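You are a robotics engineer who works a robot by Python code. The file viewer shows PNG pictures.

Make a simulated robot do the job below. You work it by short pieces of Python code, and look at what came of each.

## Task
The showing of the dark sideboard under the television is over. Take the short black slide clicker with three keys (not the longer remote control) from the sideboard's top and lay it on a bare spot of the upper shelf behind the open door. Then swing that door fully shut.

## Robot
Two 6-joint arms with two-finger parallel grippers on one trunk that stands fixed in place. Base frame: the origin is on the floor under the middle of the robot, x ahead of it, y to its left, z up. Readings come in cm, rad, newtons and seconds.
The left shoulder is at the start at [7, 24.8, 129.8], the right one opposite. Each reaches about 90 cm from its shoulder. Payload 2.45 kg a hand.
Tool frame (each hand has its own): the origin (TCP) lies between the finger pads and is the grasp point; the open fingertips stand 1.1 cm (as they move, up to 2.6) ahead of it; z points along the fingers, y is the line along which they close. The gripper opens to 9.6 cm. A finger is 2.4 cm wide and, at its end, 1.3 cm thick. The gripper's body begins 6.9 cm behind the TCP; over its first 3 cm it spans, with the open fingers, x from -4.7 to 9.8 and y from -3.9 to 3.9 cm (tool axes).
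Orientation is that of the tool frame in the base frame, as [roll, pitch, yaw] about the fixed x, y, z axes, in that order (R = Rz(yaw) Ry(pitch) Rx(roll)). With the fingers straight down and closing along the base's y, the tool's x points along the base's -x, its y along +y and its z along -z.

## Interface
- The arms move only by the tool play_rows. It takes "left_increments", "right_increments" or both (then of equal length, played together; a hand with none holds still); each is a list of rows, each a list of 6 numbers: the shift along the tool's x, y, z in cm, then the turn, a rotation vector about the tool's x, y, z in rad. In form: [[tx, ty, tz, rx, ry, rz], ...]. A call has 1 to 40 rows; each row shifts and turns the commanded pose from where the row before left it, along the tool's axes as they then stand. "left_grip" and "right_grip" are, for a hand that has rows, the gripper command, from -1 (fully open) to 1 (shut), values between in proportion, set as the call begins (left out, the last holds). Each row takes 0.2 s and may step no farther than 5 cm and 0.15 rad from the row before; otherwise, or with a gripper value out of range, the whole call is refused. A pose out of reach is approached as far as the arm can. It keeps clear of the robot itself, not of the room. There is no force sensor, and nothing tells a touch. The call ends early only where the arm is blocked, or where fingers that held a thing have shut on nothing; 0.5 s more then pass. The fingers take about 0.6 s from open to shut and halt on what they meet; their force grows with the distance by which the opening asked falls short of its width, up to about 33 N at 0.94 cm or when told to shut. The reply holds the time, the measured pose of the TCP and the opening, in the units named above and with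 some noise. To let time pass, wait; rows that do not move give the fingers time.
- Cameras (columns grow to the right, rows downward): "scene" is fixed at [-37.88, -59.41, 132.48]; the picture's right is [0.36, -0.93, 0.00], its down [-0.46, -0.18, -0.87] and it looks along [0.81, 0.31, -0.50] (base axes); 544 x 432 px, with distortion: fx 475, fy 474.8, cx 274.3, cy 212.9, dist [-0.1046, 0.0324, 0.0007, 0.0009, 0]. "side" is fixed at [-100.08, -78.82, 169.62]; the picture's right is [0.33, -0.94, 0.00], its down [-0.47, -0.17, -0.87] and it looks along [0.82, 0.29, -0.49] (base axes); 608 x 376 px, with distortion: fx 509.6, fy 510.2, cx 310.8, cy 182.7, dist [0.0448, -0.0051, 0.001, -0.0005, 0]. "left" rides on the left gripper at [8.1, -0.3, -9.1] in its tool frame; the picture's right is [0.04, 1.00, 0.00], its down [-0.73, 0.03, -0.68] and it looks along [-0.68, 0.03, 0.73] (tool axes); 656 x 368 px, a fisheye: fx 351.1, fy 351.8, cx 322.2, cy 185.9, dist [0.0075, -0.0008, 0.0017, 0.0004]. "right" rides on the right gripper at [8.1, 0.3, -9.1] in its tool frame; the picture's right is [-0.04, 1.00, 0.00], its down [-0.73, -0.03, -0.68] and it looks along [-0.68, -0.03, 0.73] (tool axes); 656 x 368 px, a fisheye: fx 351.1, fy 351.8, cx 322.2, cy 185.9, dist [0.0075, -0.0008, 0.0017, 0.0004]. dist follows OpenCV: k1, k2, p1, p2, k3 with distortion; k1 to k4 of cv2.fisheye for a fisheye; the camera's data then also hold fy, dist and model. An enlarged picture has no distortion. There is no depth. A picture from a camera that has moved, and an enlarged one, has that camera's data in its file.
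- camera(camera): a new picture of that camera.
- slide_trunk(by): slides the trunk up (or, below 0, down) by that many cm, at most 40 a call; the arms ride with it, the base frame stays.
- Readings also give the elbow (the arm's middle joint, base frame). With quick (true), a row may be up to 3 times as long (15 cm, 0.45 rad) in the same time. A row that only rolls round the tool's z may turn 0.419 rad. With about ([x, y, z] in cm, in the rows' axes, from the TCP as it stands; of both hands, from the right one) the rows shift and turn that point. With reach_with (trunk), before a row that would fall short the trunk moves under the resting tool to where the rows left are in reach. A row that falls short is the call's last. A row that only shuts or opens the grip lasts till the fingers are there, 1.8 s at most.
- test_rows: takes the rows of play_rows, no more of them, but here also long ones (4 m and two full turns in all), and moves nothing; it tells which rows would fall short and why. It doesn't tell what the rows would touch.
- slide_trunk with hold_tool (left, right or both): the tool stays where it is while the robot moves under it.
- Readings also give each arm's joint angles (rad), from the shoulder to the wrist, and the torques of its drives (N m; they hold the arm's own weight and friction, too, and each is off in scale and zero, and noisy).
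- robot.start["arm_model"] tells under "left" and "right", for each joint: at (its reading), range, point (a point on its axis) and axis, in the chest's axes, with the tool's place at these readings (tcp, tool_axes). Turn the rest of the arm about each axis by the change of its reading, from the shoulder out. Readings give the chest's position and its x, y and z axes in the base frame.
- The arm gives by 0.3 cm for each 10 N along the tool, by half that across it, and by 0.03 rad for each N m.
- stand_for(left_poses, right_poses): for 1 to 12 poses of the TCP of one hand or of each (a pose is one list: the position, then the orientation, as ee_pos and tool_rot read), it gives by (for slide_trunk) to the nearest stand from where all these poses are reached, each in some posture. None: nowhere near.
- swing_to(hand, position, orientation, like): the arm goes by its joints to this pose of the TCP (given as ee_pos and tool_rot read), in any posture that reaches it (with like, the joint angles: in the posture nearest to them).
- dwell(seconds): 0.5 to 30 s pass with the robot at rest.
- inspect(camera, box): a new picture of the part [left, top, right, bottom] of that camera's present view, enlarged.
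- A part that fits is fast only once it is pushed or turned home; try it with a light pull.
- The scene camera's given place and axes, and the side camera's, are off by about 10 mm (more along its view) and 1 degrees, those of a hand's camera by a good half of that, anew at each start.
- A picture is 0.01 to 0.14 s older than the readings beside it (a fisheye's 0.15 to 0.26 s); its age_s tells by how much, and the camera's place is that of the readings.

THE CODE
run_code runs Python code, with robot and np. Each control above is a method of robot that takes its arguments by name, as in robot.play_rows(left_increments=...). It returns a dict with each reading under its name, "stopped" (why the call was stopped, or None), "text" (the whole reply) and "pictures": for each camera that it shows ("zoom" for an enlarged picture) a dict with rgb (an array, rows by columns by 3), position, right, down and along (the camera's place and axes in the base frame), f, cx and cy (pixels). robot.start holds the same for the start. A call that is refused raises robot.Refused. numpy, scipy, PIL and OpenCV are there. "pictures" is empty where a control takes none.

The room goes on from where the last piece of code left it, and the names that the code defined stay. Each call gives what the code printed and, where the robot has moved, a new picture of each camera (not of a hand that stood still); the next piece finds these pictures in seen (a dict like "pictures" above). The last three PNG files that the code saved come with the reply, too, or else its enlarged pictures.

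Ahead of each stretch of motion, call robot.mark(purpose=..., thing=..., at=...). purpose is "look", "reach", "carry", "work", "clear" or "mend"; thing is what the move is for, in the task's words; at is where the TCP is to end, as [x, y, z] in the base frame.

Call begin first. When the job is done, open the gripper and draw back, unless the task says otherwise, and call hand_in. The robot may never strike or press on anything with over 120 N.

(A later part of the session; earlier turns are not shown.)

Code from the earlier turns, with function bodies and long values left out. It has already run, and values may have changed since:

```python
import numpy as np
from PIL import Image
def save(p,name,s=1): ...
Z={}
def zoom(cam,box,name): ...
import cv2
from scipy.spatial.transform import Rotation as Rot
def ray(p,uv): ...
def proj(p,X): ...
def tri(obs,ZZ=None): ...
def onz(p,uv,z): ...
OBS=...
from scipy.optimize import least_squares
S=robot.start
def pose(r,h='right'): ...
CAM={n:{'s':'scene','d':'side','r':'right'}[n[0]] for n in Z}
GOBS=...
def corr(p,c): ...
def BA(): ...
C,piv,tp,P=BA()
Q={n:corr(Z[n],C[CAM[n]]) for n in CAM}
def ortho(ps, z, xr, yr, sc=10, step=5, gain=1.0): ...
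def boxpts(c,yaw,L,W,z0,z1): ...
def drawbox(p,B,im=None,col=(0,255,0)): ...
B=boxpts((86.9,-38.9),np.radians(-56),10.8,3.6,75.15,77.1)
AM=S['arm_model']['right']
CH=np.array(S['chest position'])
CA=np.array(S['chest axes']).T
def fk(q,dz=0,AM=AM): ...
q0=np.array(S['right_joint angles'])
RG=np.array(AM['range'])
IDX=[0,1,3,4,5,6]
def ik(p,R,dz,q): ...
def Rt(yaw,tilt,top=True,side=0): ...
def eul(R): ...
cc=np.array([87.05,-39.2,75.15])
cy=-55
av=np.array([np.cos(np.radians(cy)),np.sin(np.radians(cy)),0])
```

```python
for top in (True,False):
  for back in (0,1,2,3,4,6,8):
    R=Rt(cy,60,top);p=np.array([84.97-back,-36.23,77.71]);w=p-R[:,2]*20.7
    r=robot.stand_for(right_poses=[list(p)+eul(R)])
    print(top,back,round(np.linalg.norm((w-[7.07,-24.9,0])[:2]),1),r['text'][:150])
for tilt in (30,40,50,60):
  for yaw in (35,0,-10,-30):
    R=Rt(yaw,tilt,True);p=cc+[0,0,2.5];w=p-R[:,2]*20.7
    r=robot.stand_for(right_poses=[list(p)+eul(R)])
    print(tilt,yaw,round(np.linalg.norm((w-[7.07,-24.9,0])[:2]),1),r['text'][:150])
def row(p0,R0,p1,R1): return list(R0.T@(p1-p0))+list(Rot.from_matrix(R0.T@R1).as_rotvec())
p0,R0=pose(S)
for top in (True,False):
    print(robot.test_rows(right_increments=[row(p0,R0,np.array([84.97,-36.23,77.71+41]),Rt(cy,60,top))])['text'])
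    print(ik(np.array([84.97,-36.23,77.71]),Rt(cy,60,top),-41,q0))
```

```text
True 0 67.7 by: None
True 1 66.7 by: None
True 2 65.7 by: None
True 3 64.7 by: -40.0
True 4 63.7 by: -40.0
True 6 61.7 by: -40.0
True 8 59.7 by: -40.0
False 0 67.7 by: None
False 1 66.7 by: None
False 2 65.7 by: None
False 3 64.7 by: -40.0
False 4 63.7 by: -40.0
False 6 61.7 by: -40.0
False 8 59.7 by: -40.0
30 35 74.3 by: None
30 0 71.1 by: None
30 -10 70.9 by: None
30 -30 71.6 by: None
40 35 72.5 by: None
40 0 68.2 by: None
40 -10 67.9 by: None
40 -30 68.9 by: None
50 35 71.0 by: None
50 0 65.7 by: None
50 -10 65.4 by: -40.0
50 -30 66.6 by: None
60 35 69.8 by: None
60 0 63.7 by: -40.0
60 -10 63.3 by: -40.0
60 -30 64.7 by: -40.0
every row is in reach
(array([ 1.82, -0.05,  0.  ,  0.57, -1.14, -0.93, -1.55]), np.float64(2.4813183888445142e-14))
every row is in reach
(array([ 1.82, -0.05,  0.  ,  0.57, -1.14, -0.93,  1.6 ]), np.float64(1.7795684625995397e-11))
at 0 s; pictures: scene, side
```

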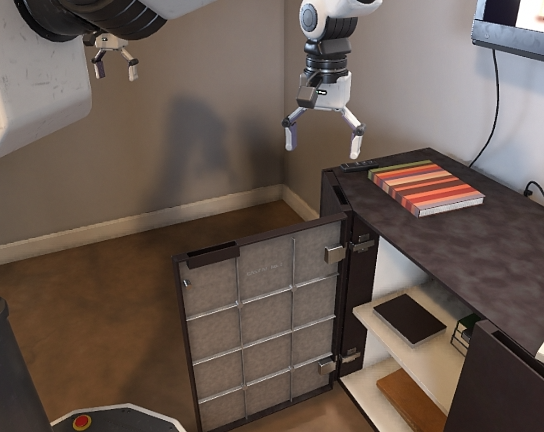

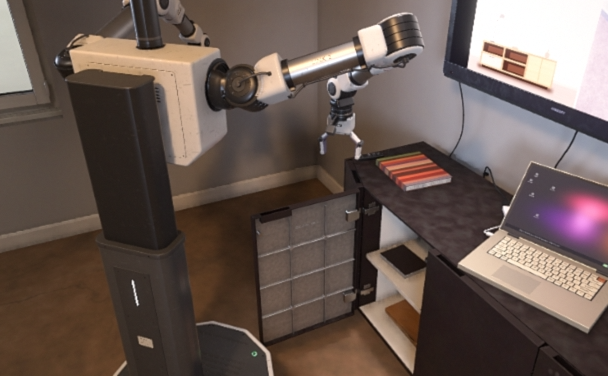

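```python
for ext in (0.4,0.8,1.2,1.6):
    print(ext,robot.test_rows(right_increments=[row(p0,R0,np.array([84.97+ext,-36.23,77.71+40]),Rt(cy,60,True))])['text'][:300])
O=np.array([64.2,-44.6,0]);U=np.array([-1,-1,0])/2**.5;D=np.array([1,-1,0])/2**.5;UP=np.array([0,0,1.])
def ud(p): p=np.array(p);return np.stack([(p-O)@U,(p-O)@D,p[...,2]],-1)
def W(u,d,z): return O+U*u+D*d+UP*z
qg,_=ik(np.array([84.97,-36.23,77.71]),Rt(cy,60,True),-40,q0)
print(qg,fk(qg,-40)[2])
for top in (True,False):
 for dz in (-40,-50):
  for yaw in (-45,-55,-65):
    q=ik(np.array([84.97,-36.23,77.71]),Rt(cy,60,top),-40,q0)[0]
    for p in [np.array([82,-36,85.]),W(24,-10,83),W(27,-12,65),W(28,-10,52),W(29,5,46.6)]:
        q,e=ik(p,Rt(yaw,60,top),dz,q);J=fk(q,dz)[2]
        print(top,dz,yaw,p,q,round(e,2),'elbow',ud(J[3]),'wrist',ud(J[5]))
```

```text
3 -16.69  90.39] wrist [ 22.51 -28.09  61.33]
True -40 -45 [ 47.23 -68.64  46.6 ] [ 1.6   0.75  0.    1.55 -2.86 -1.   -0.15] 3.96 elbow [ 24.91 -16.72  87.68] wrist [ 24.02 -12.17  56.76]
True -40 -55 [ 82. -36.  85.] [ 2.05 -0.06  0.    0.87 -1.17 -0.9  -1.47] 0.0 elbow [  0.32 -31.34 104.35] wrist [-21.77 -11.11  95.34]
True -40 -55 [ 40.16 -54.5   83.  ] [ 2.97  1.11  0.    2.51 -2.39 -1.68 -1.  ] 2.23 elbow [ 46.06 -26.31 105.71] wrist [ 18.02 -27.77  91.93]
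True -40 -55 [ 36.62 -55.21  65.  ] [ 2.36  1.26  0.    2.47 -2.86 -1.69 -0.71] 1.51 elbow [ 44.57 -21.8   95.74] wrist [ 21.86 -29.22  75.56]
True -40 -55 [ 37.33 -57.33  52.  ] [ 1.73  0.79  0.    2.14 -2.86 -1.52 -0.03] 1.43 elbow [ 26.34 -16.65  91.14] wrist [ 23.02 -27.52  62.  ]
True -40 -55 [ 47.23 -68.64  46.6 ] [ 1.61  0.76  0.    1.56 -2.86 -1.02 -0.07] 1.08 elbow [ 25.48 -16.7   87.8 ] wrist [ 24.55 -12.34  56.84]
True -40 -65 [ 82. -36.  85.] [ 1.91 -0.08  0.    0.56 -1.07 -1.14 -1.55] 0.0 elbow [ -1.36 -30.66  99.24] wrist [-24.78 -10.31  95.34]
True -40 -65 [ 40.16 -54.5   83.  ] [ 2.97  1.04  0.    2.47 -2.26 -1.67 -0.9 ] 0.38 elbow [ 44.88 -26.91 108.02] wrist [ 17.41 -26.8   93.08]
True -40 -65 [ 36.62 -55.21  65.  ] [ 2.3   1.12  0.    2.45 -2.73 -1.7  -0.47] 0.0 elbow [ 40.24 -20.29  98.38] wrist [ 20.88 -28.81  75.34]
True -40 -65 [ 37.33 -57.33  52.  ] [ 1.75  0.75  0.    2.13 -2.74 -1.48  0.05] 0.0 elbow [ 25.13 -16.7   91.75] wrist [ 21.88 -26.81  62.34]
True -40 -65 [ 47.23 -68.64  46.6 ] [ 1.61  0.72  0.    1.54 -2.7  -1.   -0.06] 0.0 elbow [ 23.96 -16.77  87.8 ] wrist [ 22.88 -11.81  56.94]
True -50 -45 [ 82. -36.  85.] [ 2.24 -0.03  0.    0.94 -1.08 -0.78 -1.72] 0.0 elbow [  3.52 -32.79 100.63] wrist [-18.66 -11.38  95.34]
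True -50 -45 [ 40.16 -54.5   83.  ] [ 2.97  0.74  0.    2.47 -2.26 -1.52 -0.9 ] 7.95 elbow [ 38.83 -30.83 106.61] wrist [ 14.96 -28.36  86.55]
True -50 -45 [ 36.62 -55.21  65.  ] [ 2.92  1.57  0.    2.51 -2.74 -1.83 -1.36] 5.23 elbow [ 50.87 -25.62  79.17] wrist [ 20.02 -27.8   74.53]
True -50 -45 [ 37.33 -57.33  52.  ] [ 2.35  1.29  0.    2.36 -2.86 -1.52 -0.85] 4.46 elbow [ 45.22 -22.04  84.99] wrist [ 22.42 -26.27  64.01]
True -50 -45 [ 47.23 -68.64  46.6 ] [ 2.18  1.15  0.    1.8  -2.86 -0.91 -0.78] 3.52 elbow [ 40.47 -19.91  86.18] wrist [ 26.21 -10.96  59.83]
True -50 -55 [ 82. -36.  85.] [ 2.13 -0.06  0.    0.71 -1.02 -1.   -1.73] 0.0 elbow [  1.3  -32.16  97.1 ] wrist [-21.76 -11.11  95.34]
True -50 -55 [ 40.16 -54.5   83.  ] [ 2.97  0.67  0.    2.41 -2.12 -1.5  -0.86] 6.18 elbow [ 37.28 -31.97 108.22] wrist [ 13.89 -27.19  88.01]
True -50 -55 [ 36.62 -55.21  65.  ] [ 2.93  1.57  0.    2.51 -2.7  -1.9  -1.28] 3.13 elbow [ 50.87 -25.61  79.22] wrist [ 19.96 -27.74  74.91]
True -50 -55 [ 37.33 -57.33  52.  ] [ 2.24  1.18  0.    2.36 -2.86 -1.59 -0.6 ] 1.96 elbow [ 41.73 -20.48  86.3 ] wrist [ 22.32 -26.98  62.66]
True -50 -55 [ 47.23 -68.64  46.6 ] [ 2.04  1.02  0.    1.8  -2.86 -1.06 -0.49] 1.13 elbow [ 35.65 -18.29  86.01] wrist [ 24.64 -12.06  57.41]
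True -50 -65 [ 82. -36.  85.] [ 1.88 -0.07  0.    0.18 -0.97 -1.32 -1.87] 0.22 elbow [ -1.42 -30.37  88.27] wrist [-24.53 -10.49  95.25]
True -50 -65 [ 40.16 -54.5   83.  ] [ 2.97  0.62  0.    2.34 -1.97 -1.48 -0.84] 4.43 elbow [ 35.97 -32.98 109.43] wrist [ 12.88 -25.92  89.56]
True -50 -65 [ 36.62 -55.21  65.  ] [ 2.95  1.57  0.    2.51 -2.65 -1.97 -1.19] 1.13 elbow [ 50.85 -25.6   79.31] wrist [ 19.9  -27.68  75.34]
True -50 -65 [ 37.33 -57.33  52.  ] [ 2.2   1.12  0.    2.34 -2.79 -1.62 -0.44] 0.0 elbow [ 39.64 -19.77  87.1 ] wrist [ 21.88 -26.81  62.34]
True -50 -65 [ 47.23 -68.64  46.6 ] [ 1.99  0.93  0.    1.78 -2.72 -1.1  -0.38] 0.0 elbow [ 32.45 -17.65  86.14] wrist [ 22.88 -11.81  56.94]
False -40 -45 [ 82. -36.  85.] [ 2.14 -0.03  0.    1.06 -1.31 -0.7   1.73] 0.0 elbow [  2.1  -31.46 107.33] wrist [-18.67 -11.39  95.33]
False -40 -45 [ 40.16 -54.5   83.  ] [ 2.97  1.16  0.    2.51 -2.47 -1.64  2.03] 4.22 elbow [ 46.77 -25.98 104.17] wrist [ 18.31 -27.78  91.33]
False -40 -45 [ 36.62 -55.21  65.  ] [ 2.44  1.33  0.    2.47 -2.86 -1.63  2.24] 3.94 elbow [ 46.49 -22.76  94.66] wrist [ 21.77 -28.89  76.51]
False -40 -45 [ 37.33 -57.33  52.  ] [ 1.75  0.77  0.    2.14 -2.86 -1.51  3.  ] 4.26 elbow [ 25.83 -16.67  91.55] wrist [ 22.45 -27.38  62.36]
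False -40 -45 [ 47.23 -68.64  46.6 ] [ 1.6   0.75  0.    1.55 -2.86 -1.    2.99] 3.96 elbow [ 24.9  -16.73  87.67] wrist [ 24.01 -12.17  56.74]
False -40 -55 [ 82. -36.  85.] [ 2.05 -0.06  0.    0.87 -1.17 -0.9   1.67] 0.0 elbow [  0.31 -31.34 104.33] wrist [-21.78 -11.11  95.33]
False -40 -55 [ 40.16 -54.5   83.  ] [ 2.97  1.11  0.    2.51 -2.39 -1.68  2.14] 2.22 elbow [ 46.06 -26.31 105.7 ] wrist [ 18.03 -27.78  91.93]
False -40 -55 [ 36.62 -55.21  65.  ] [ 2.36  1.26  0.    2.47 -2.86 -1.69  2.43] 1.5 elbow [ 44.54 -21.78  95.76] wrist [ 21.86 -29.23  75.55]
False -40 -55 [ 37.33 -57.33  52.  ] [ 1.8   0.84  0.    2.15 -2.86 -1.47  3.  ] 1.92 elbow [ 28.47 -16.78  92.51] wrist [ 23.06 -26.65  63.33]
False -40 -55 [ 47.23 -68.64  46.6 ] [ 1.64  0.78  0.    1.57 -2.86 -0.99  3.  ] 1.45 elbow [ 26.24 -16.65  88.64] wrist [ 24.67 -12.    57.76]
False -40 -65 [ 82. -36.  85.] [ 1.9  -0.08  0.    0.56 -1.07 -1.14  1.59] 0.0 elbow [ -1.36 -30.66  99.21] wrist [-24.79 -10.31  95.33]
False -40 -65 [ 40.16 -54.5   83.  ] [ 2.97  1.04  0.    2.47 -2.26 -1.67  2.24] 0.37 elbow [ 44.88 -26.91 108.01] wrist [ 17.41 -26.8   93.07]
False -40 -65 [ 36.62 -55.21  65.  ] [ 2.29  1.12  0.    2.45 -2.73 -1.7   2.67] 0.0 elbow [ 40.16 -20.27  98.41] wrist [ 20.87 -28.81  75.33]
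False -40 -65 [ 37.33 -57.33  52.  ] [ 1.85  0.89  0.    2.16 -2.82 -1.43  3.  ] 2.08 elbow [ 30.52 -17.02  93.44] wrist [ 23.25 -25.85  64.33]
False -40 -65 [ 47.23 -68.64  46.6 ] [ 1.63  0.72  0.    1.53 -2.65 -0.97  3.  ] 1.12 elbow [ 23.94 -16.74  88.42] wrist [ 22.38 -11.16  57.68]
False -50 -45 [ 82. -36.  85.] [ 2.24 -0.03  0.    0.94 -1.08 -0.78  1.42] 0.0 elbow [  3.51 -32.79 100.62] wrist [-18.67 -11.39  95.33]
False -50 -45 [ 40.16 -54.5   83.  ] [ 2.97  0.74  0.    2.47 -2.26 -1.52  2.24] 7.94 elbow [ 38.83 -30.82 106.61] wrist [ 14.96 -28.36  86.55]
False -50 -45 [ 36.62 -55.21  65.  ] [ 2.92  1.57  0.    2.51 -2.74 -1.83  1.78] 5.22 elbow [ 50.88 -25.62  79.17] wrist [ 20.03 -27.8   74.52]
False -50 -45 [ 37.33 -57.33  52.  ] [ 2.35  1.29  0.    2.36 -2.86 -1.52  2.29] 4.45 elbow [ 45.18 -22.02  85.02] wrist [ 22.41 -26.28  64.  ]
False -50 -45 [ 47.23 -68.64  46.6 ] [ 2.18  1.15  0.    1.8  -2.86 -0.91  2.37] 3.52 elbow [ 40.4  -19.88  86.19] wrist [ 26.18 -10.97  59.8 ]
False -50 -55 [ 82. -36.  85.] [ 2.13 -0.06  0.    0.71 -1.02 -1.    1.41] 0.0 elbow [  1.29 -32.16  97.09] wrist [-21.78 -11.11  95.33]
False -50 -55 [ 40.16 -54.5   83.  ] [ 2.97  0.67  0.    2.41 -2.12 -1.49  2.28] 6.17 elbow [ 37.28 -31.97 108.21] wrist [ 13.89 -27.2   88.01]
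False -50 -55 [ 36.62 -55.21  65.  ] [ 2.93  1.57  0.    2.51 -2.7  -1.9   1.86] 3.12 elbow [ 50.87 -25.61  79.22] wrist [ 19.97 -27.74  74.91]
False -50 -55 [ 37.33 -57.33  52.  ] [ 2.24  1.18  0.    2.36 -2.86 -1.59  2.55] 1.95 elbow [ 41.69 -20.46  86.31] wrist [ 22.32 -26.99  62.64]
False -50 -55 [ 47.23 -68.64  46.6 ] [ 2.04  1.02  0.    1.8  -2.86 -1.06  2.65] 1.13 elbow [ 35.62 -18.28  86.  ] wrist [ 24.63 -12.06  57.39]
False -50 -65 [ 82. -36.  85.] [ 1.88 -0.07  0.    0.18 -0.97 -1.32  1.27] 0.23 elbow [ -1.42 -30.37  88.26] wrist [-24.53 -10.49  95.24]
False -50 -65 [ 40.16 -54.5   83.  ] [ 2.97  0.62  0.    2.34 -1.97 -1.48  2.3 ] 4.42 elbow [ 35.97 -32.98 109.43] wrist [ 12.88 -25.92  89.56]
False -50 -65 [ 36.62 -55.21  65.  ] [ 2.95  1.57  0.    2.51 -2.65 -1.97  1.96] 1.12 elbow [ 50.85 -25.6   79.31] wrist [ 19.9  -27.68  75.33]
False -50 -65 [ 37.33 -57.33  52.  ] [ 2.2   1.12  0.    2.34 -2.79 -1.62  2.7 ] 0.0 elbow [ 39.58 -19.74  87.12] wrist [ 21.87 -26.81  62.33]
False -50 -65 [ 47.23 -68.64  46.6 ] [ 1.99  0.93  0.    1.78 -2.72 -1.1   2.76] 0.0 elbow [ 32.42 -17.64  86.13] wrist [ 22.87 -11.81  56.93]
at 0 s; pictures: scene, side
```

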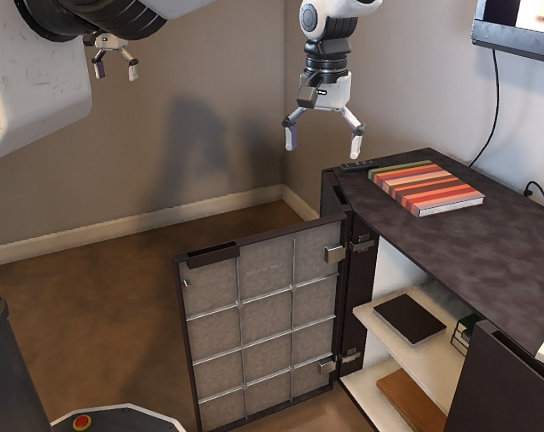

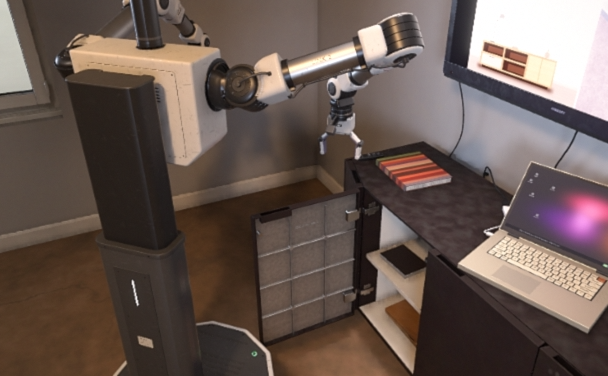

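```python
for ext in (0.4,0.8,1.2,1.6):
    print(ext,robot.test_rows(right_increments=[row(p0,R0,np.array([84.97+ext,-36.23,77.71+40]),Rt(cy,60,True))])['text'][:250])
from scipy.interpolate import PchipInterpolator, CubicSpline
def Rw(w): return Rt(w[3],w[4],True,w[5] if len(w)>5 else 0)
def path(wps,vmax=3.5,wmax=0.12,ease=True,n=None,kind='pchip'):
    # wps rows: x,y,z,yaw,tilt
    wps=np.array(wps,float)
    seg=[max(np.linalg.norm(b[:3]-a[:3])/vmax,Rot.from_matrix(Rw(a).T@Rw(b)).magnitude()/wmax,1e-3) for a,b in zip(wps[:-1],wps[1:])]
    s=np.r_[0,np.cumsum(seg)]
    f=PchipInterpolator(s,wps) if kind=='pchip' or len(wps)<3 else CubicSpline(s,wps,bc_type='natural')
    ss=np.linspace(0,s[-1],400);ww=f(ss)
    L=np.r_[0,np.cumsum([max(np.linalg.norm(b[:3]-a[:3])/vmax,Rot.from_matrix(Rw(a).T@Rw(b)).magnitude()/wmax) for a,b in zip(ww[:-1],ww[1:])])]
    n=n or int(np.ceil(L[-1]))+(2 if ease else 0)
    v=np.ones(n)
    if ease and n>=4: v[[0,-1]]=0.35;v[[1,-2]]=0.7
    tt=np.cumsum(v)/v.sum()*L[-1]
    return [(w[:3],Rw(w)) for w in f(np.interp(tt,L,ss))]
def rows_of(p,R,poses):
    out=[]
    for a,b in poses: out.append([float(v) for v in row(p,R,a,b)]);p,R=a,b
    return out
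def sim(poses,dz,q,every=3):
    for i,(p,R) in enumerate(poses):
        q,e=ik(p,R,dz,q);J=fk(q,dz)[2]
        if i%every==0 or i==len(poses)-1 or e>0.05: print(i,'ud',ud(p).round(1),q[IDX],round(e,2),'el',ud(J[3]).round(0),'wr',ud(J[5]).round(0))
    return q
wA=[68,-31,94,-55,55]
PA=path([[*p0,-180,0],wA]);rA=rows_of(p0,R0,PA);print(len(rA),np.abs(np.array(rA)).max(0))
q=sim(PA,0,q0)
for dz in (-10,-20,-30,-40): q=sim(PA[-1:],dz,q)
wB=[81.5,-31.5,84,-55,60]
q=sim(path([wA,wB]),-40,q)
print(robot.test_rows(right_increments=rA)['text'])
```

```text
0.4 every row is in reach
0.8 every row is in reach
1.2 every row is in reach
1.6 every row is in reach
22 [1.76 1.72 0.4  0.08 0.05 0.11]
0 ud [ 17.7 -23.  102.4] [ 2.58  1.03  2.32 -1.62 -0.83  0.89] 0.0 el [ 40. -22. 144.] wr [ 17. -23. 123.]
3 ud [ 13.6 -20.8 101.2] [ 2.36  0.62  2.13 -1.17 -0.57  0.37] 0.0 el [ 25. -22. 149.] wr [ 11. -19. 122.]
6 ud [  9.  -18.3 100. ] [ 2.21  0.33  1.93 -0.8  -0.6  -0.16] 0.0 el [ 13. -24. 149.] wr [  3. -18. 120.]
9 ud [  4.5 -15.9  98.7] [ 2.09  0.13  1.74 -0.73 -0.7  -0.44] 0.0 el [  6. -27. 146.] wr [ -4. -18. 117.]
12 ud [ -0.1 -13.5  97.4] [ 1.99 -0.02  1.59 -0.84 -0.77 -0.57] 0.0 el [  1. -30. 142.] wr [-10. -19. 115.]
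15 ud [ -4.6 -11.   96.1] [ 1.9  -0.11  1.48 -1.08 -0.8  -0.6 ] 0.0 el [ -2. -32. 139.] wr [-14. -21. 112.]
18 ud [-9.2 -8.6 94.9] [ 1.81 -0.16  1.41 -1.43 -0.8  -0.54] 0.0 el [ -4. -33. 136.] wr [-15. -23. 108.]
21 ud [-12.3  -6.9  94. ] [ 1.76 -0.17  1.38 -1.72 -0.82 -0.45] 0.0 el [ -4. -33. 134.] wr [-15. -24. 106.]
0 ud [-12.3  -6.9  94. ] [ 2.   -0.19  1.55 -1.63 -0.77 -0.55] 0.0 el [ -3. -35. 132.] wr [-15. -24. 106.]
0 ud [-12.3  -6.9  94. ] [ 2.23 -0.2   1.63 -1.47 -0.73 -0.76] 0.0 el [ -1. -38. 130.] wr [-15. -24. 106.]
0 ud [-12.3  -6.9  94. ] [ 2.42 -0.2   1.62 -1.25 -0.73 -1.05] 0.0 el [  2. -41. 125.] wr [-15. -24. 106.]
0 ud [-12.3  -6.9  94. ] [ 2.56 -0.18  1.52 -1.03 -0.81 -1.38] 0.0 el [  5. -43. 119.] wr [-15. -24. 106.]
0 ud [-12.9  -6.3  93.3] [ 2.53 -0.18  1.49 -1.04 -0.81 -1.37] 0.0 el [  5. -42. 118.] wr [-16. -23. 105.]
3 ud [-17.8  -1.   88. ] [ 2.27 -0.15  1.21 -1.13 -0.87 -1.34] 0.0 el [  1. -37. 111.] wr [-21. -18.  99.]
6 ud [-21.5   3.   84. ] [ 2.04 -0.13  0.88 -1.14 -0.94 -1.42] 0.0 el [ -2. -33. 104.] wr [-25. -15.  94.]
every row is in reach
at 0 s; pictures: scene, side
```

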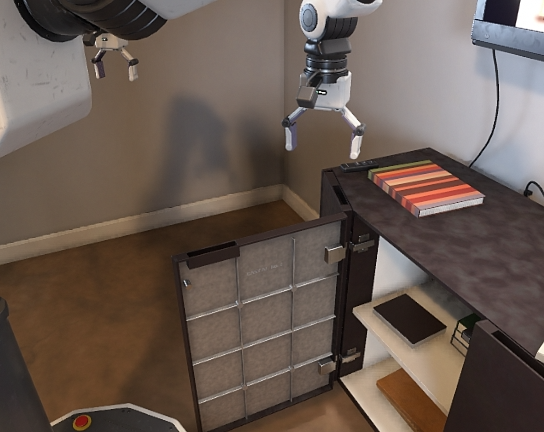

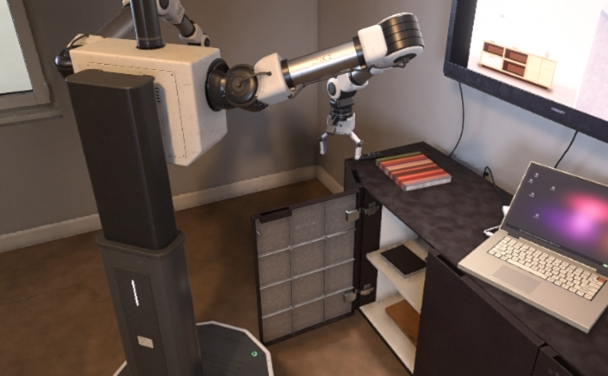

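```python
robot.mark(purpose='reach',thing='short black slide clicker',at=[85.3,-36.7,77.7])
r=robot.play_rows(right_increments=rA,right_grip=-0.3);print(r['text'])
if not r['stopped']:
    r=robot.slide_trunk(by=-40,hold_tool='right');print(r['text'])
```

```text
t: 5.5
left_ee_pos: [68.03, 24.79, 102.35]
left_tool_rot: [-3.141, -0.002, 3.141]
left_gripper_width: 9.57
left_joint angles: [1.993, 0.0, 0.0, 1.173, 0.0, -0.817, 0.002]
left_joint torques: [24.08, 0.09, 1.05, -6.44, 0.25, 0.06, 0.29]
left_elbow: [42.48, 24.79, 142.54]
right_ee_pos: [67.79, -30.9, 94.22]
right_tool_rot: [-3.138, -0.963, -0.962]
right_gripper_width: 6.21
right_joint angles: [1.78, -0.171, 0.0, 1.424, -1.749, -0.82, -0.41]
right_joint torques: [24.92, 0.28, -0.11, -3.17, -0.36, -0.89, -0.01]
right_elbow: [43.91, -18.4, 134.5]
right joints allow a turn about the tool's z of: [3.316, -2.443]
trunk travel left (down, up): [-78.3, 5.7]
chest position: [0.66, -0.01, 129.75]
chest axes: [[1.0, 0.0, -0.0051], [0.0, 1.0, -0.0002], [0.0051, 0.0002, 1.0]]
t: 12.1
left_ee_pos: [68.06, 24.8, 62.53]
left_tool_rot: [-3.141, -0.002, 3.141]
left_gripper_width: 9.57
left_joint angles: [1.99, 0.0, 0.0, 1.162, 0.0, -0.824, 0.002]
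left_joint torques: [23.94, 0.86, 0.87, -6.17, 0.26, 0.05, 0.27]
left_elbow: [42.62, 24.88, 102.39]
right_ee_pos: [67.88, -30.9, 94.48]
right_tool_rot: [-3.137, -0.963, -0.962]
right_gripper_width: 6.21
right_joint angles: [2.585, -0.187, 0.0, 1.541, -1.028, -0.803, -1.379]
right_joint torques: [19.61, 2.36, -0.08, -5.97, -0.93, -0.13, 0.1]
right_elbow: [29.3, -17.82, 119.63]
trunk travel left (down, up): [-38.3, 45.7]
chest position: [0.38, -0.03, 89.74]
chest axes: [[1.0, 0.0, -0.0046], [0.0, 1.0, -0.0002], [0.0046, 0.0002, 1.0]]
at 12 s; pictures: scene, right, left, side
```

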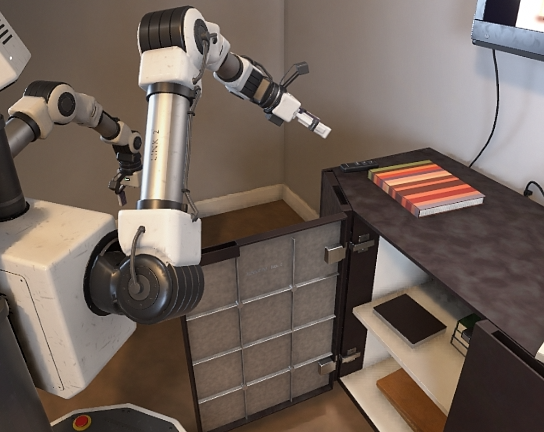

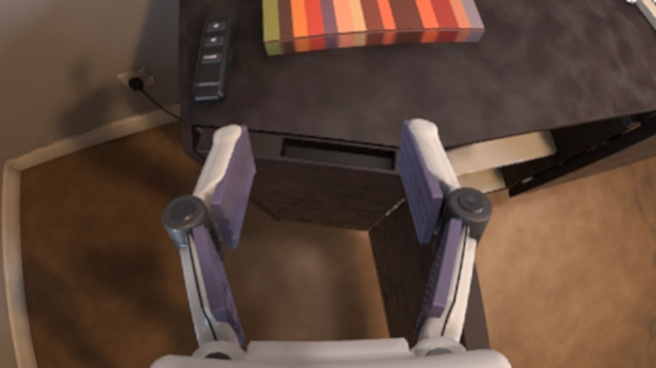

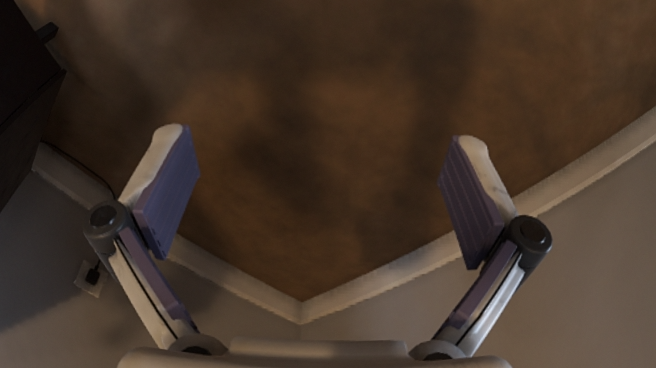

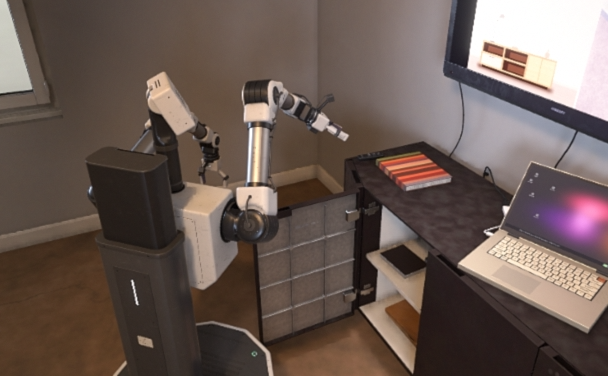

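```python
def zz(cam,box,n):
    p=robot.inspect(camera=cam,box=box)['pictures']['zoom'];Z[n]=p;CAM[n]=cam;Q[n]=corr(p,C[cam]);save(p,n+'.png');return Q[n]
rB=r
zz('right',[165,0,325,160],'r8')
zz('scene',[275,85,345,145],'s8')
B=boxpts((87.05,-39.2),np.radians(-55),10.5,3.2,75.15,77.05)
Image.fromarray(drawbox(Q['r8'],B)).save('r8b.png')
for k in ['kblank','kmid','kend','corner','bookT','bookB','slotA','slotB']: print(k,proj(Q['r8'],P[k]))
```

```text
kblank [[271.81 291.64]]
kmid [[283.45 222.78]]
kend [[278.69 163.33]]
corner [[183.64 639.89]]
bookT [[462.8  248.21]]
bookB [[474.17 296.76]]
slotA [[517.57 650.23]]
slotB [[528.53 589.25]]
at 12 s; pictures: r8.png, s8.png, r8b.png
```

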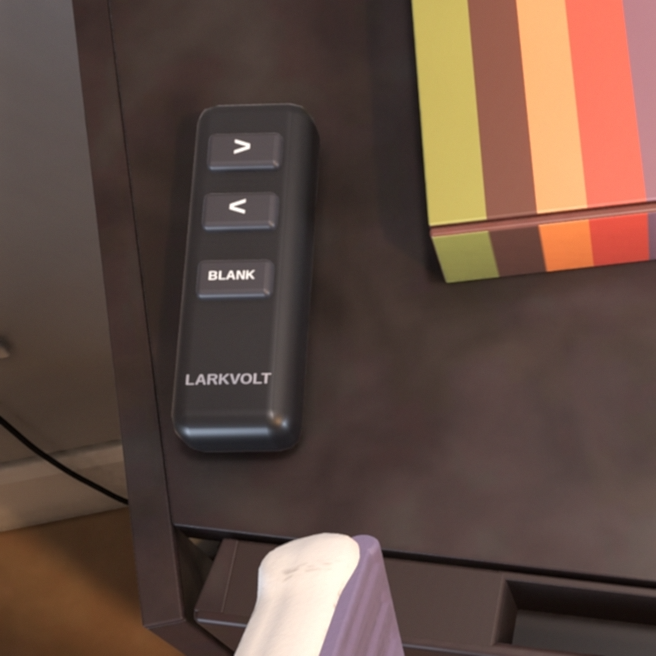

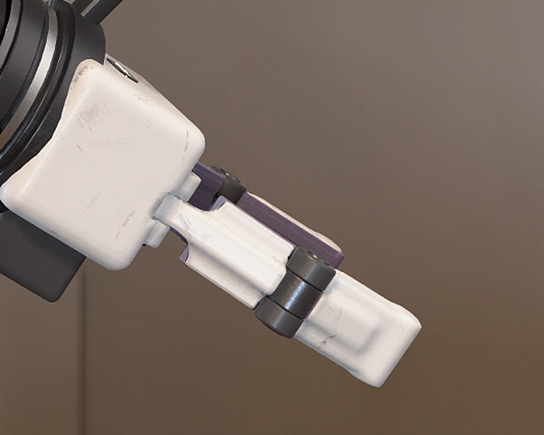

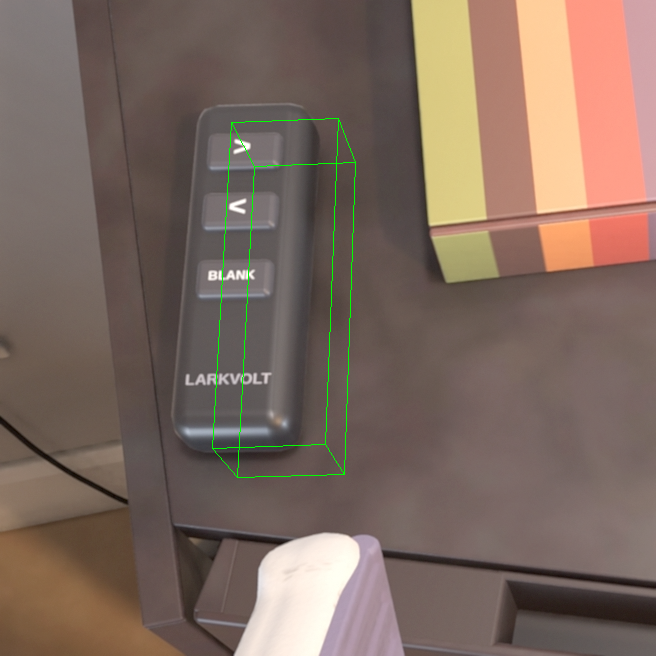

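```python
for k,uv in dict(kblank=(232,275),kmid=(238,206),kend=(242,146),corner=(143,623),bookT=(429,227),bookB=(446,282),slotB=(502,574),slotA=(491,646)).items(): OBS[k]['r8']=uv
OBS['kblank'].update(s6=(243,191),d6=(289,193),r7=(338,336))
OBS['kmid'].update(s6=(314,183),d6=(358,185),r7=(268,360))
OBS['kend'].update(s6=(376,175),d6=(420,177),r7=(212,382))
OBS['logo']=dict(s6=(146,211),r7=(431,292),r8=(228,378))
OBS['notch']=dict(r8=(173,525),r1=(469,270),s1=(94,230),d1=(158,180))
def reBA():
    global C,piv,tp,P,Q
    C,piv,tp,P=BA()
    for k,c in C.items(): print(k,c[:3],np.degrees(c[3:]))
    print(piv,tp)
    for k,v in P.items(): print(k,v,ud(v))
    Q={n:corr(Z[n],C[CAM[n]]) for n in CAM}
reBA()
Image.fromarray(ortho([Q['r8']],77,(78,98),(-50,-28),35,step=2,gain=1.4)).save('o1.png')
```

```text
cost 27.54732272814142 281 2.7514002884773987
scene [-0.45  0.15  1.13] [0.16 0.84 0.84]
side [ 0.07  0.44 -0.57] [0.65 0.13 0.33]
right [-0.39 -0.24 -0.58] [-0.46  0.22 -0.08]
[ 1.35  6.08 -3.57] [1.2  4.83 1.03]
kblank [ 88.   -38.43  76.99] [-21.19  12.47  76.99]
kmid [ 89.28 -40.34  76.95] [-20.74  14.72  76.95]
kend [ 90.37 -41.96  76.99] [-20.37  16.64  76.99]
corner [ 84.85 -28.86  74.77] [-25.73   3.48  74.77]
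bookT [ 83.93 -42.58  77.24] [-15.38  12.52  77.24]
bookB [ 83.84 -42.5   74.85] [-15.37  12.4   74.85]
slotA [ 76.11 -33.98  74.69] [-15.94   0.91  74.69]
slotB [ 77.02 -35.77  74.69] [-15.3    2.82  74.69]
doorFI [ 30.98 -12.13  74.74] [  0.53 -46.45  74.74]
doorFO [ 32.35 -10.32  74.78] [ -1.72 -46.76  74.78]
doorHI [ 60.8  -41.59  74.74] [ 0.28 -4.53 74.74]
doorHO [ 62.7  -40.33  74.74] [-1.96 -4.08 74.74]
rib1 [ 41.97 -20.89  56.7 ] [ -1.05 -32.48  56.7 ]
rib2 [ 52.52 -31.06  56.7 ] [ -1.32 -17.84  56.7 ]
rib3 [ 42.   -20.89  27.36] [ -1.07 -32.46  27.36]
rib4 [ 52.53 -31.09  27.35] [ -1.31 -17.8   27.35]
shelfL [ 64.81 -44.57  43.73] [-0.46  0.41 43.73]
dbFL [ 65.4  -50.04  44.87] [ 3.    4.69 44.87]
dbBL [ 74.63 -57.78  44.88] [ 1.95 16.69 44.88]
dbFR [ 55.08 -62.05  44.85] [18.79  5.88 44.85]
dbBR [ 64.09 -69.77  44.87] [17.88 17.72 44.87]
botL [ 64.29 -42.94  15.27] [-1.24 -1.11 15.27]
nbA [ 31.99 -70.82  74.71] [41.32 -4.24 74.71]
nbB [ 33.48 -72.8   74.73] [41.66 -1.78 74.73]
book2T [ 65.34 -57.89  77.25] [ 8.6  10.2  77.25]
book2B [ 65.47 -57.86  74.88] [ 8.47 10.27 74.88]
logo [ 86.3  -35.89  76.7 ] [-21.78   9.47  76.7 ]
notch [ 86.   -31.72  74.81] [-24.52   6.31  74.81]
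at 12 s; pictures: o1.png
```

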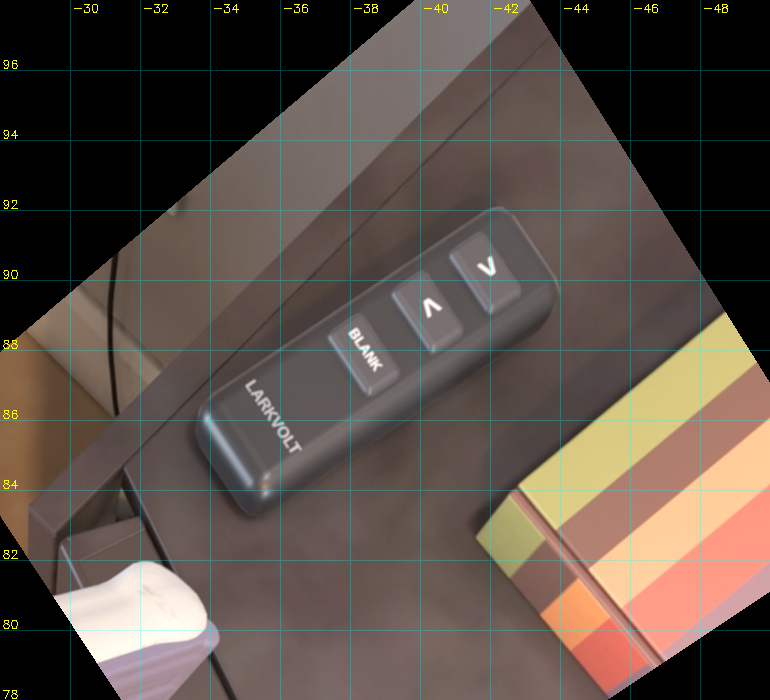

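```python
cc=np.array([88.3,-38.85,74.85]);cy=-56.2
av=np.array([np.cos(np.radians(cy)),np.sin(np.radians(cy)),0])
G=cc-3.2*av+[0,0,2.4]
p,R=pose(r);print(G)
wG=[*G,-50,65];wB=[*(G-2.5*av+[0,0,3.8]),-50,65]
cur=[*p,-55.1,55.2]
PB=path([cur,wB],vmax=3);PG=path([wB,wG],vmax=1.2)
q=sim(PB,-40,np.array(r['right_joint angles']));q=sim(PG,-40,q)
t=robot.test_rows(right_increments=rows_of(p,R,PB+PG))['text'];print(t)
if 'every row' in t:
    robot.mark(purpose='reach',thing='short black slide clicker',at=[float(v) for v in G])
    r=robot.play_rows(right_increments=rows_of(p,R,PB));print(r['text']);print(wB)
    zz('right',[235,20,415,200],'r9');zz('scene',[320,135,390,185],'s9');zz('side',[335,130,395,170],'d9')
```

```text
[ 86.52 -36.19  77.25]
0 ud [-12.7  -6.5  93.9] [ 2.54 -0.18  1.5  -1.04 -0.81 -1.37] 0.0 el [  5. -43. 119.] wr [-16. -23. 106.]
3 ud [-16.   -1.6  89.4] [ 2.35 -0.14  1.33 -1.19 -0.82 -1.29] 0.0 el [  2. -38. 114.] wr [-19. -19. 100.]
6 ud [-19.7   3.7  84.4] [ 2.11 -0.11  1.05 -1.3  -0.83 -1.3 ] 0.0 el [ -0. -33. 106.] wr [-22. -14.  94.]
9 ud [-22.2   7.4  81. ] [ 1.91 -0.08  0.75 -1.31 -0.85 -1.39] 0.0 el [ -1. -31.  99.] wr [-24. -11.  90.]
0 ud [-22.2   7.6  80.7] [ 1.9  -0.08  0.74 -1.31 -0.85 -1.39] 0.0 el [ -1. -31.  99.] wr [-24. -11.  89.]
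3 ud [-21.9   9.2  78.2] [ 1.82 -0.06  0.64 -1.31 -0.84 -1.42] 0.0 el [ -1. -30.  96.] wr [-23.  -9.  87.]
5 ud [-21.7   9.8  77.2] [ 1.78 -0.05  0.59 -1.3  -0.84 -1.44] 0.0 el [ -1. -29.  95.] wr [-23.  -9.  86.]
every row is in reach
t: 14.5
left_ee_pos: [67.99, 24.79, 62.47]
left_tool_rot: [-3.141, -0.002, 3.141]
left_gripper_width: 9.57
left_joint angles: [1.99, -0.002, 0.0, 1.164, 0.0, -0.822, 0.002]
left_joint torques: [24.55, 0.89, 0.9, -5.71, 0.18, -0.11, 0.4]
left_elbow: [42.62, 24.88, 102.39]
right_ee_pos: [84.96, -34.2, 81.03]
right_tool_rot: [3.127, -1.13, -0.868]
right_gripper_width: 6.21
right_joint angles: [1.937, -0.082, 0.0, 0.792, -1.318, -0.852, -1.372]
right_joint torques: [27.98, 0.2, 0.04, -6.47, -0.91, -0.18, -0.01]
right_elbow: [43.1, -21.78, 100.26]
right joints allow a turn about the tool's z of: [4.363, -1.571]
trunk travel left (down, up): [-38.3, 45.7]
chest position: [0.47, 0.02, 89.82]
chest axes: [[1.0, 0.0, -0.0055], [0.0, 1.0, -0.0001], [0.0055, 0.0001, 1.0]]
[np.float64(85.12911499164825), np.float64(-34.11338852513633), np.float64(81.05), -50, 65]
at 15 s; pictures: scene, right, side, r9.png, s9.png, d9.png
```

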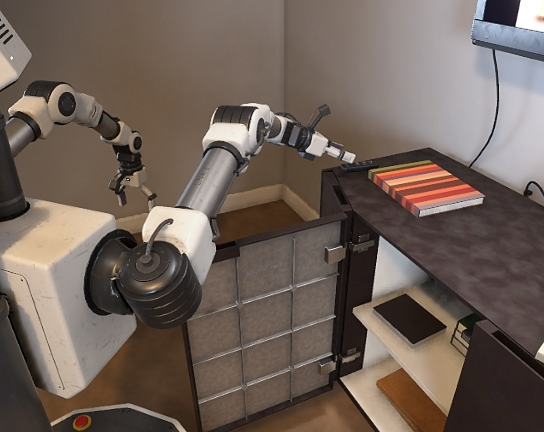

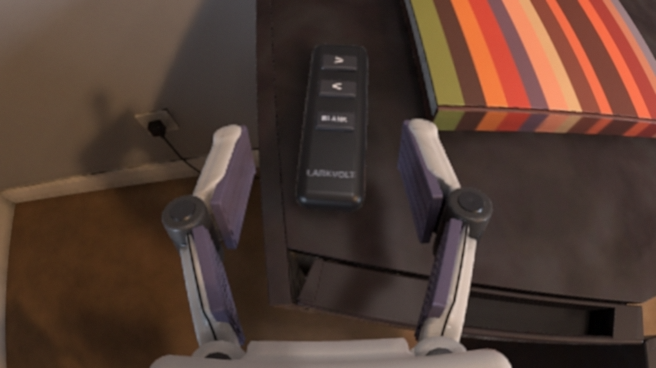

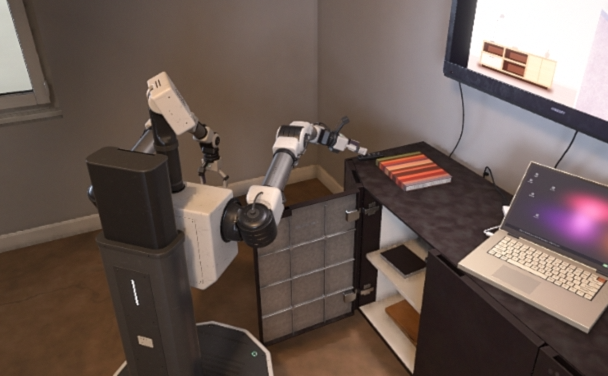

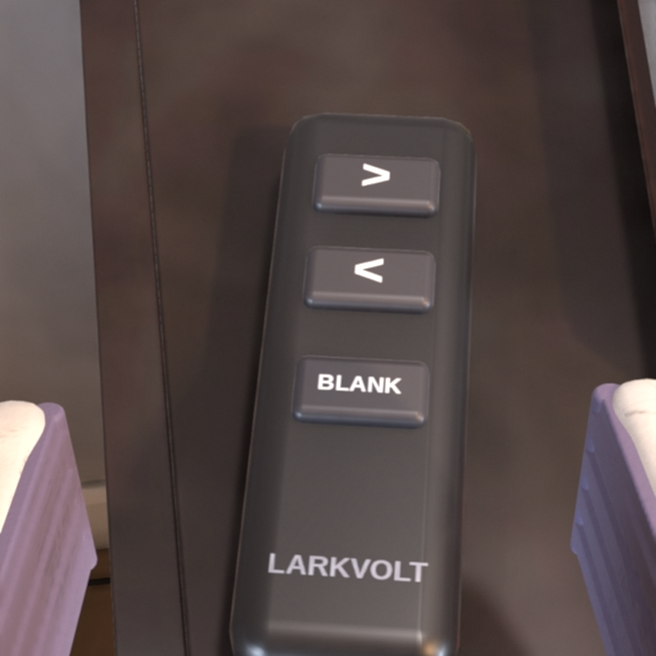

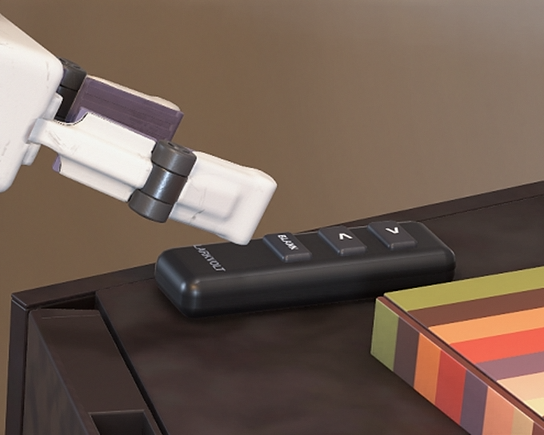

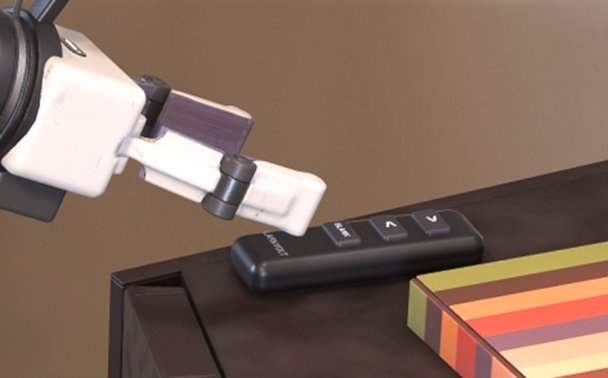

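```python
Z['rc']=seen['right'];CAM['rc']='right';rC=r
for k,uv in dict(kblank=(359,384),kmid=(370,270),kend=(375,175),logo=(347,568)).items(): OBS[k]['r9']=uv
for k,uv in dict(notch=(287,249),corner=(271,304),bookT=(438,107)).items(): OBS[k]['rc']=uv
GO=[(pose(S,h),0,t,sg,o) for h,t,sg,o in GOBS]
pc=pose(rC)
GO+=[(pc,1,'piv',1,dict(rc=(472,202),s9=(176,149),d9=(239,158))),(pc,1,'piv',-1,dict(rc=(185,209),d9=(155,78))),
(pc,1,'tp',1,dict(r9=(597,388))),(pc,1,'tp',-1,dict(r9=(60,406),s9=(183,114),d9=(252,119))),(pc,1,'tm',1,dict(r9=(572,545))),(pc,1,'tm',-1,dict(r9=(95,565))),
(pose(rB),1,'piv',1,dict(s8=(315,258))),(pose(rB),1,'tp',-1,dict(s8=(343,256)))]
def BA():
    global piv2,tp2
    names=list(OBS);X0=np.array([tri(OBS[k])[0] for k in names])
    def unpack(x):
        C={'scene':x[0:6],'side':x[6:12],'right':x[12:18]}
        return C,x[18:24].reshape(2,3),x[24:30].reshape(2,3),dict(zip(names,x[30:].reshape(-1,3)))
    def res(x):
        C,piv,tp,P=unpack(x);r=[]
        Q={n:corr(Z[n],C[CAM[n]]) for n in CAM}
        for k,c in C.items():
            s=0.55 if k=='right' else 1
            r+=list(c[:3]/(np.array([.7,.7,1.2])*s))+list(c[3:]/(0.012*s))
        for k in names:
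            for n,uv in OBS[k].items():
                dist=np.linalg.norm(P[k]-Z[n]['position'])
                r+=list((proj(Q[n],P[k])[0]-uv)/np.hypot(1.0+Z[n]['f']/2000,0.06*Z[n]['f']/dist))
        for (p,R),i,t,sg,o in GO:
            l={'piv':piv[i]*[1,sg,1],'tp':tp[i]*[1,sg,1],'tm':tp[i]*[-1,sg,1]}[t]
            for n,uv in o.items(): r+=list((proj(Q[n],p+R@l)[0]-uv)/(2.5 if t=='piv' else 4))
        r+=list((tp[0]-[1.15,4.8,1.05])/0.08)+[(tp[1][1]-3.11)/0.05]+list((tp[0]-piv[0]-tp[1]+piv[1])/0.04)+[(tp[0][0]-tp[1][0])/0.02]
        for a,b in [('rib1','rib3'),('rib2','rib4')]: r+=list((P[a]-P[b])[:2]/0.1)
        for a,b in [('rib1','rib2'),('rib3','rib4'),('doorFI','doorHI'),('doorFO','doorHO'),('doorHO','nbA'),('nbA','nbB'),('nbA','slotA'),('slotA','slotB'),('bookT','book2T'),('bookB','book2B'),('corner','bookB'),('notch','bookB'),('dbFL','dbBL'),('dbFL','dbFR'),('dbFL','dbBR')]: r.append((P[a][2]-P[b][2])/0.1)
        return np.array(r)
    x0=np.r_[np.zeros(18),1.5,6,-3.6,1.5,4.4,-2.6,1.15,4.8,1.05,1.15,3.1,2.1,X0.ravel()]
    s=least_squares(res,x0,loss='soft_l1')
    print('cost',s.cost,len(s.fun),np.abs(s.fun).max())
    return unpack(s.x)
reBA()
for k in ['kblank','kmid','kend','logo']: print(k,tri({n:OBS[k][n] for n in ['r8','r9']},Q))
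Image.fromarray(ortho([Q['rc'],Q['r9']],76.2,(78,98),(-50,-28),35,step=2,gain=1.4)).save('o1.png')
```

```text
cost 43.13118955839565 327 4.4806828902245
scene [-0.5  -0.01  0.93] [0.1  0.86 0.91]
side [-0.03  0.18 -0.76] [0.58 0.16 0.42]
right [-0.35 -0.16 -0.69] [-0.37  0.18 -0.02]
[[ 1.32  6.12 -3.66]
 [ 1.3   4.39 -2.56]] [[1.21 4.84 0.94]
 [1.2  3.11 2.05]]
kblank [ 88.07 -38.46  76.96] [-21.22  12.54  76.96]
kmid [ 89.32 -40.37  76.92] [-20.75  14.77  76.92]
kend [ 90.46 -42.    76.94] [-20.41  16.73  76.94]
corner [ 84.83 -28.89  74.79] [-25.69   3.48  74.79]
bookT [ 83.97 -42.61  77.2 ] [-15.39  12.58  77.2 ]
bookB [ 83.87 -42.53  74.83] [-15.37  12.44  74.83]
slotA [ 76.11 -34.01  74.72] [-15.91   0.94  74.72]
slotB [ 77.   -35.77  74.71] [-15.29   2.81  74.71]
doorFI [ 30.97 -12.04  74.82] [  0.48 -46.52  74.82]
doorFO [ 32.34 -10.22  74.83] [ -1.78 -46.84  74.83]
doorHI [ 60.73 -41.6   74.81] [ 0.33 -4.57 74.81]
doorHO [ 62.67 -40.34  74.78] [-1.93 -4.09 74.78]
rib1 [ 41.92 -20.84  56.76] [ -1.04 -32.55  56.76]
rib2 [ 52.45 -31.04  56.75] [ -1.28 -17.9   56.75]
rib3 [ 41.94 -20.84  27.34] [ -1.06 -32.54  27.34]
rib4 [ 52.46 -31.06  27.33] [ -1.28 -17.87  27.33]
shelfL [ 64.75 -44.58  43.71] [-0.41  0.37 43.71]
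dbFL [ 65.34 -50.05  44.85] [ 3.05  4.66 44.85]
dbBL [ 74.56 -57.82  44.85] [ 2.02 16.67 44.85]
dbFR [ 54.99 -62.07  44.83] [18.87  5.84 44.83]
dbBR [ 64.   -69.81  44.85] [17.97 17.68 44.85]
botL [ 64.18 -42.93  15.23] [-1.17 -1.2  15.23]
nbA [ 31.9  -70.84  74.74] [41.4  -4.29 74.74]
nbB [ 33.4  -72.83  74.77] [41.74 -1.82 74.77]
book2T [ 65.38 -57.95  77.22] [ 8.61 10.27 77.22]
book2B [ 65.49 -57.9   74.85] [ 8.49 10.32 74.85]
logo [ 86.32 -35.9   76.69] [-21.79   9.49  76.69]
notch [ 86.02 -31.73  74.82] [-24.53   6.33  74.82]
kblank (array([ 88.08, -38.47,  76.93]), [0.0, 0.0])
kmid (array([ 89.29, -40.34,  76.95]), [0.01, 0.01])
kend (array([ 90.49, -42.03,  76.88]), [0.01, 0.01])
logo (array([ 86.29, -35.88,  76.74]), [0.0, 0.0])
at 15 s; pictures: o1.png
```

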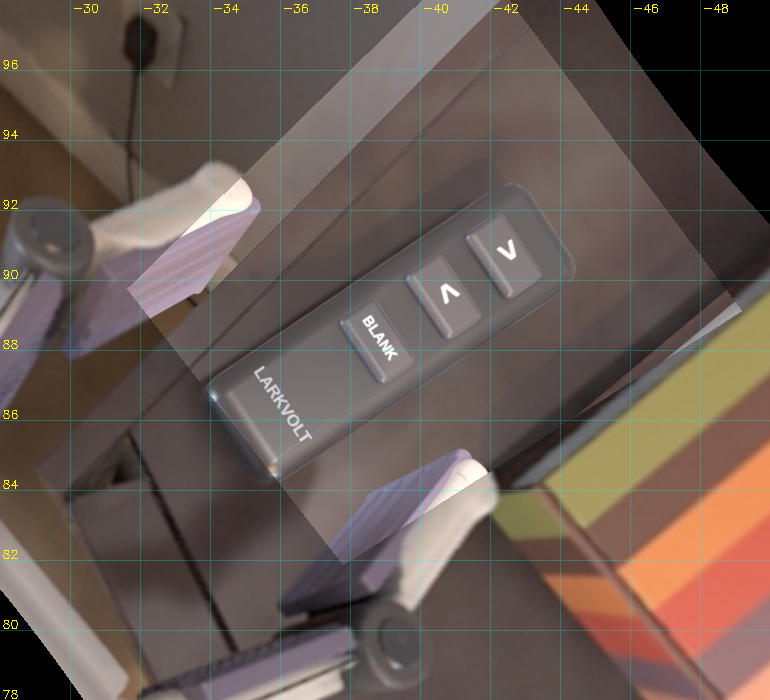

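```python
def ang(R):
    z=R[:,2];y=R[:,1];yaw=np.degrees(np.arctan2(y[0],-y[1]));a=np.array([np.cos(np.radians(yaw)),np.sin(np.radians(yaw)),0])
    return yaw,np.degrees(np.arctan2(z@a,-z[2]))
p,R=pose(r);print(ang(R))
G=np.array([86.58,-36.33,77.27]);wG=[*G,-51,65]
PG=path([[*p,*ang(R)],wG],vmax=1.2)
rr=rows_of(p,R,PG);t=robot.test_rows(right_increments=rr)['text'];print(t)
def brief(r): print(r['stopped'],r['t'],r['right_ee_pos'],ud(r['right_ee_pos']),np.round(ang(pose(r)[1]),1),r['right_gripper_width'],r['right_joint angles'],r['right_joint torques'],r['chest position'])
if 'every row' in t:
    r=robot.play_rows(right_increments=rr);brief(r)
    if not r['stopped'] and np.linalg.norm(pose(r)[0]-G)<0.4:
        r=robot.play_rows(right_increments=[[0]*6],right_grip=1);brief(r)
    zz('right',[235,20,415,200],'r10');zz('scene',[320,135,390,185],'s10');zz('side',[335,130,395,170],'d10')
```

```text
(np.float64(-50.488923124731926), np.float64(64.7470133370667))
every row is in reach
None 16.9 [86.81, -36.31, 77.19] [-21.85  10.13  77.19] [-50.7  64.7] 6.21 [1.782, -0.047, 0.0, 0.581, -1.297, -0.845, -1.442] [29.11, -0.87, 0.0, -7.08, -0.86, -0.21, -0.02] [0.46, 0.02, 89.82]
None 18.1 [86.73, -36.2, 77.33] [-21.87   9.99  77.33] [-50.6  64.9] 3.59 [1.784, -0.047, 0.0, 0.583, -1.3, -0.845, -1.438] [26.97, -1.42, -0.18, -5.81, -0.47, 0.03, -0.01] [0.42, 0.03, 89.83]
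at 18 s; pictures: scene, right, side, r10.png, s10.png, d10.png
```

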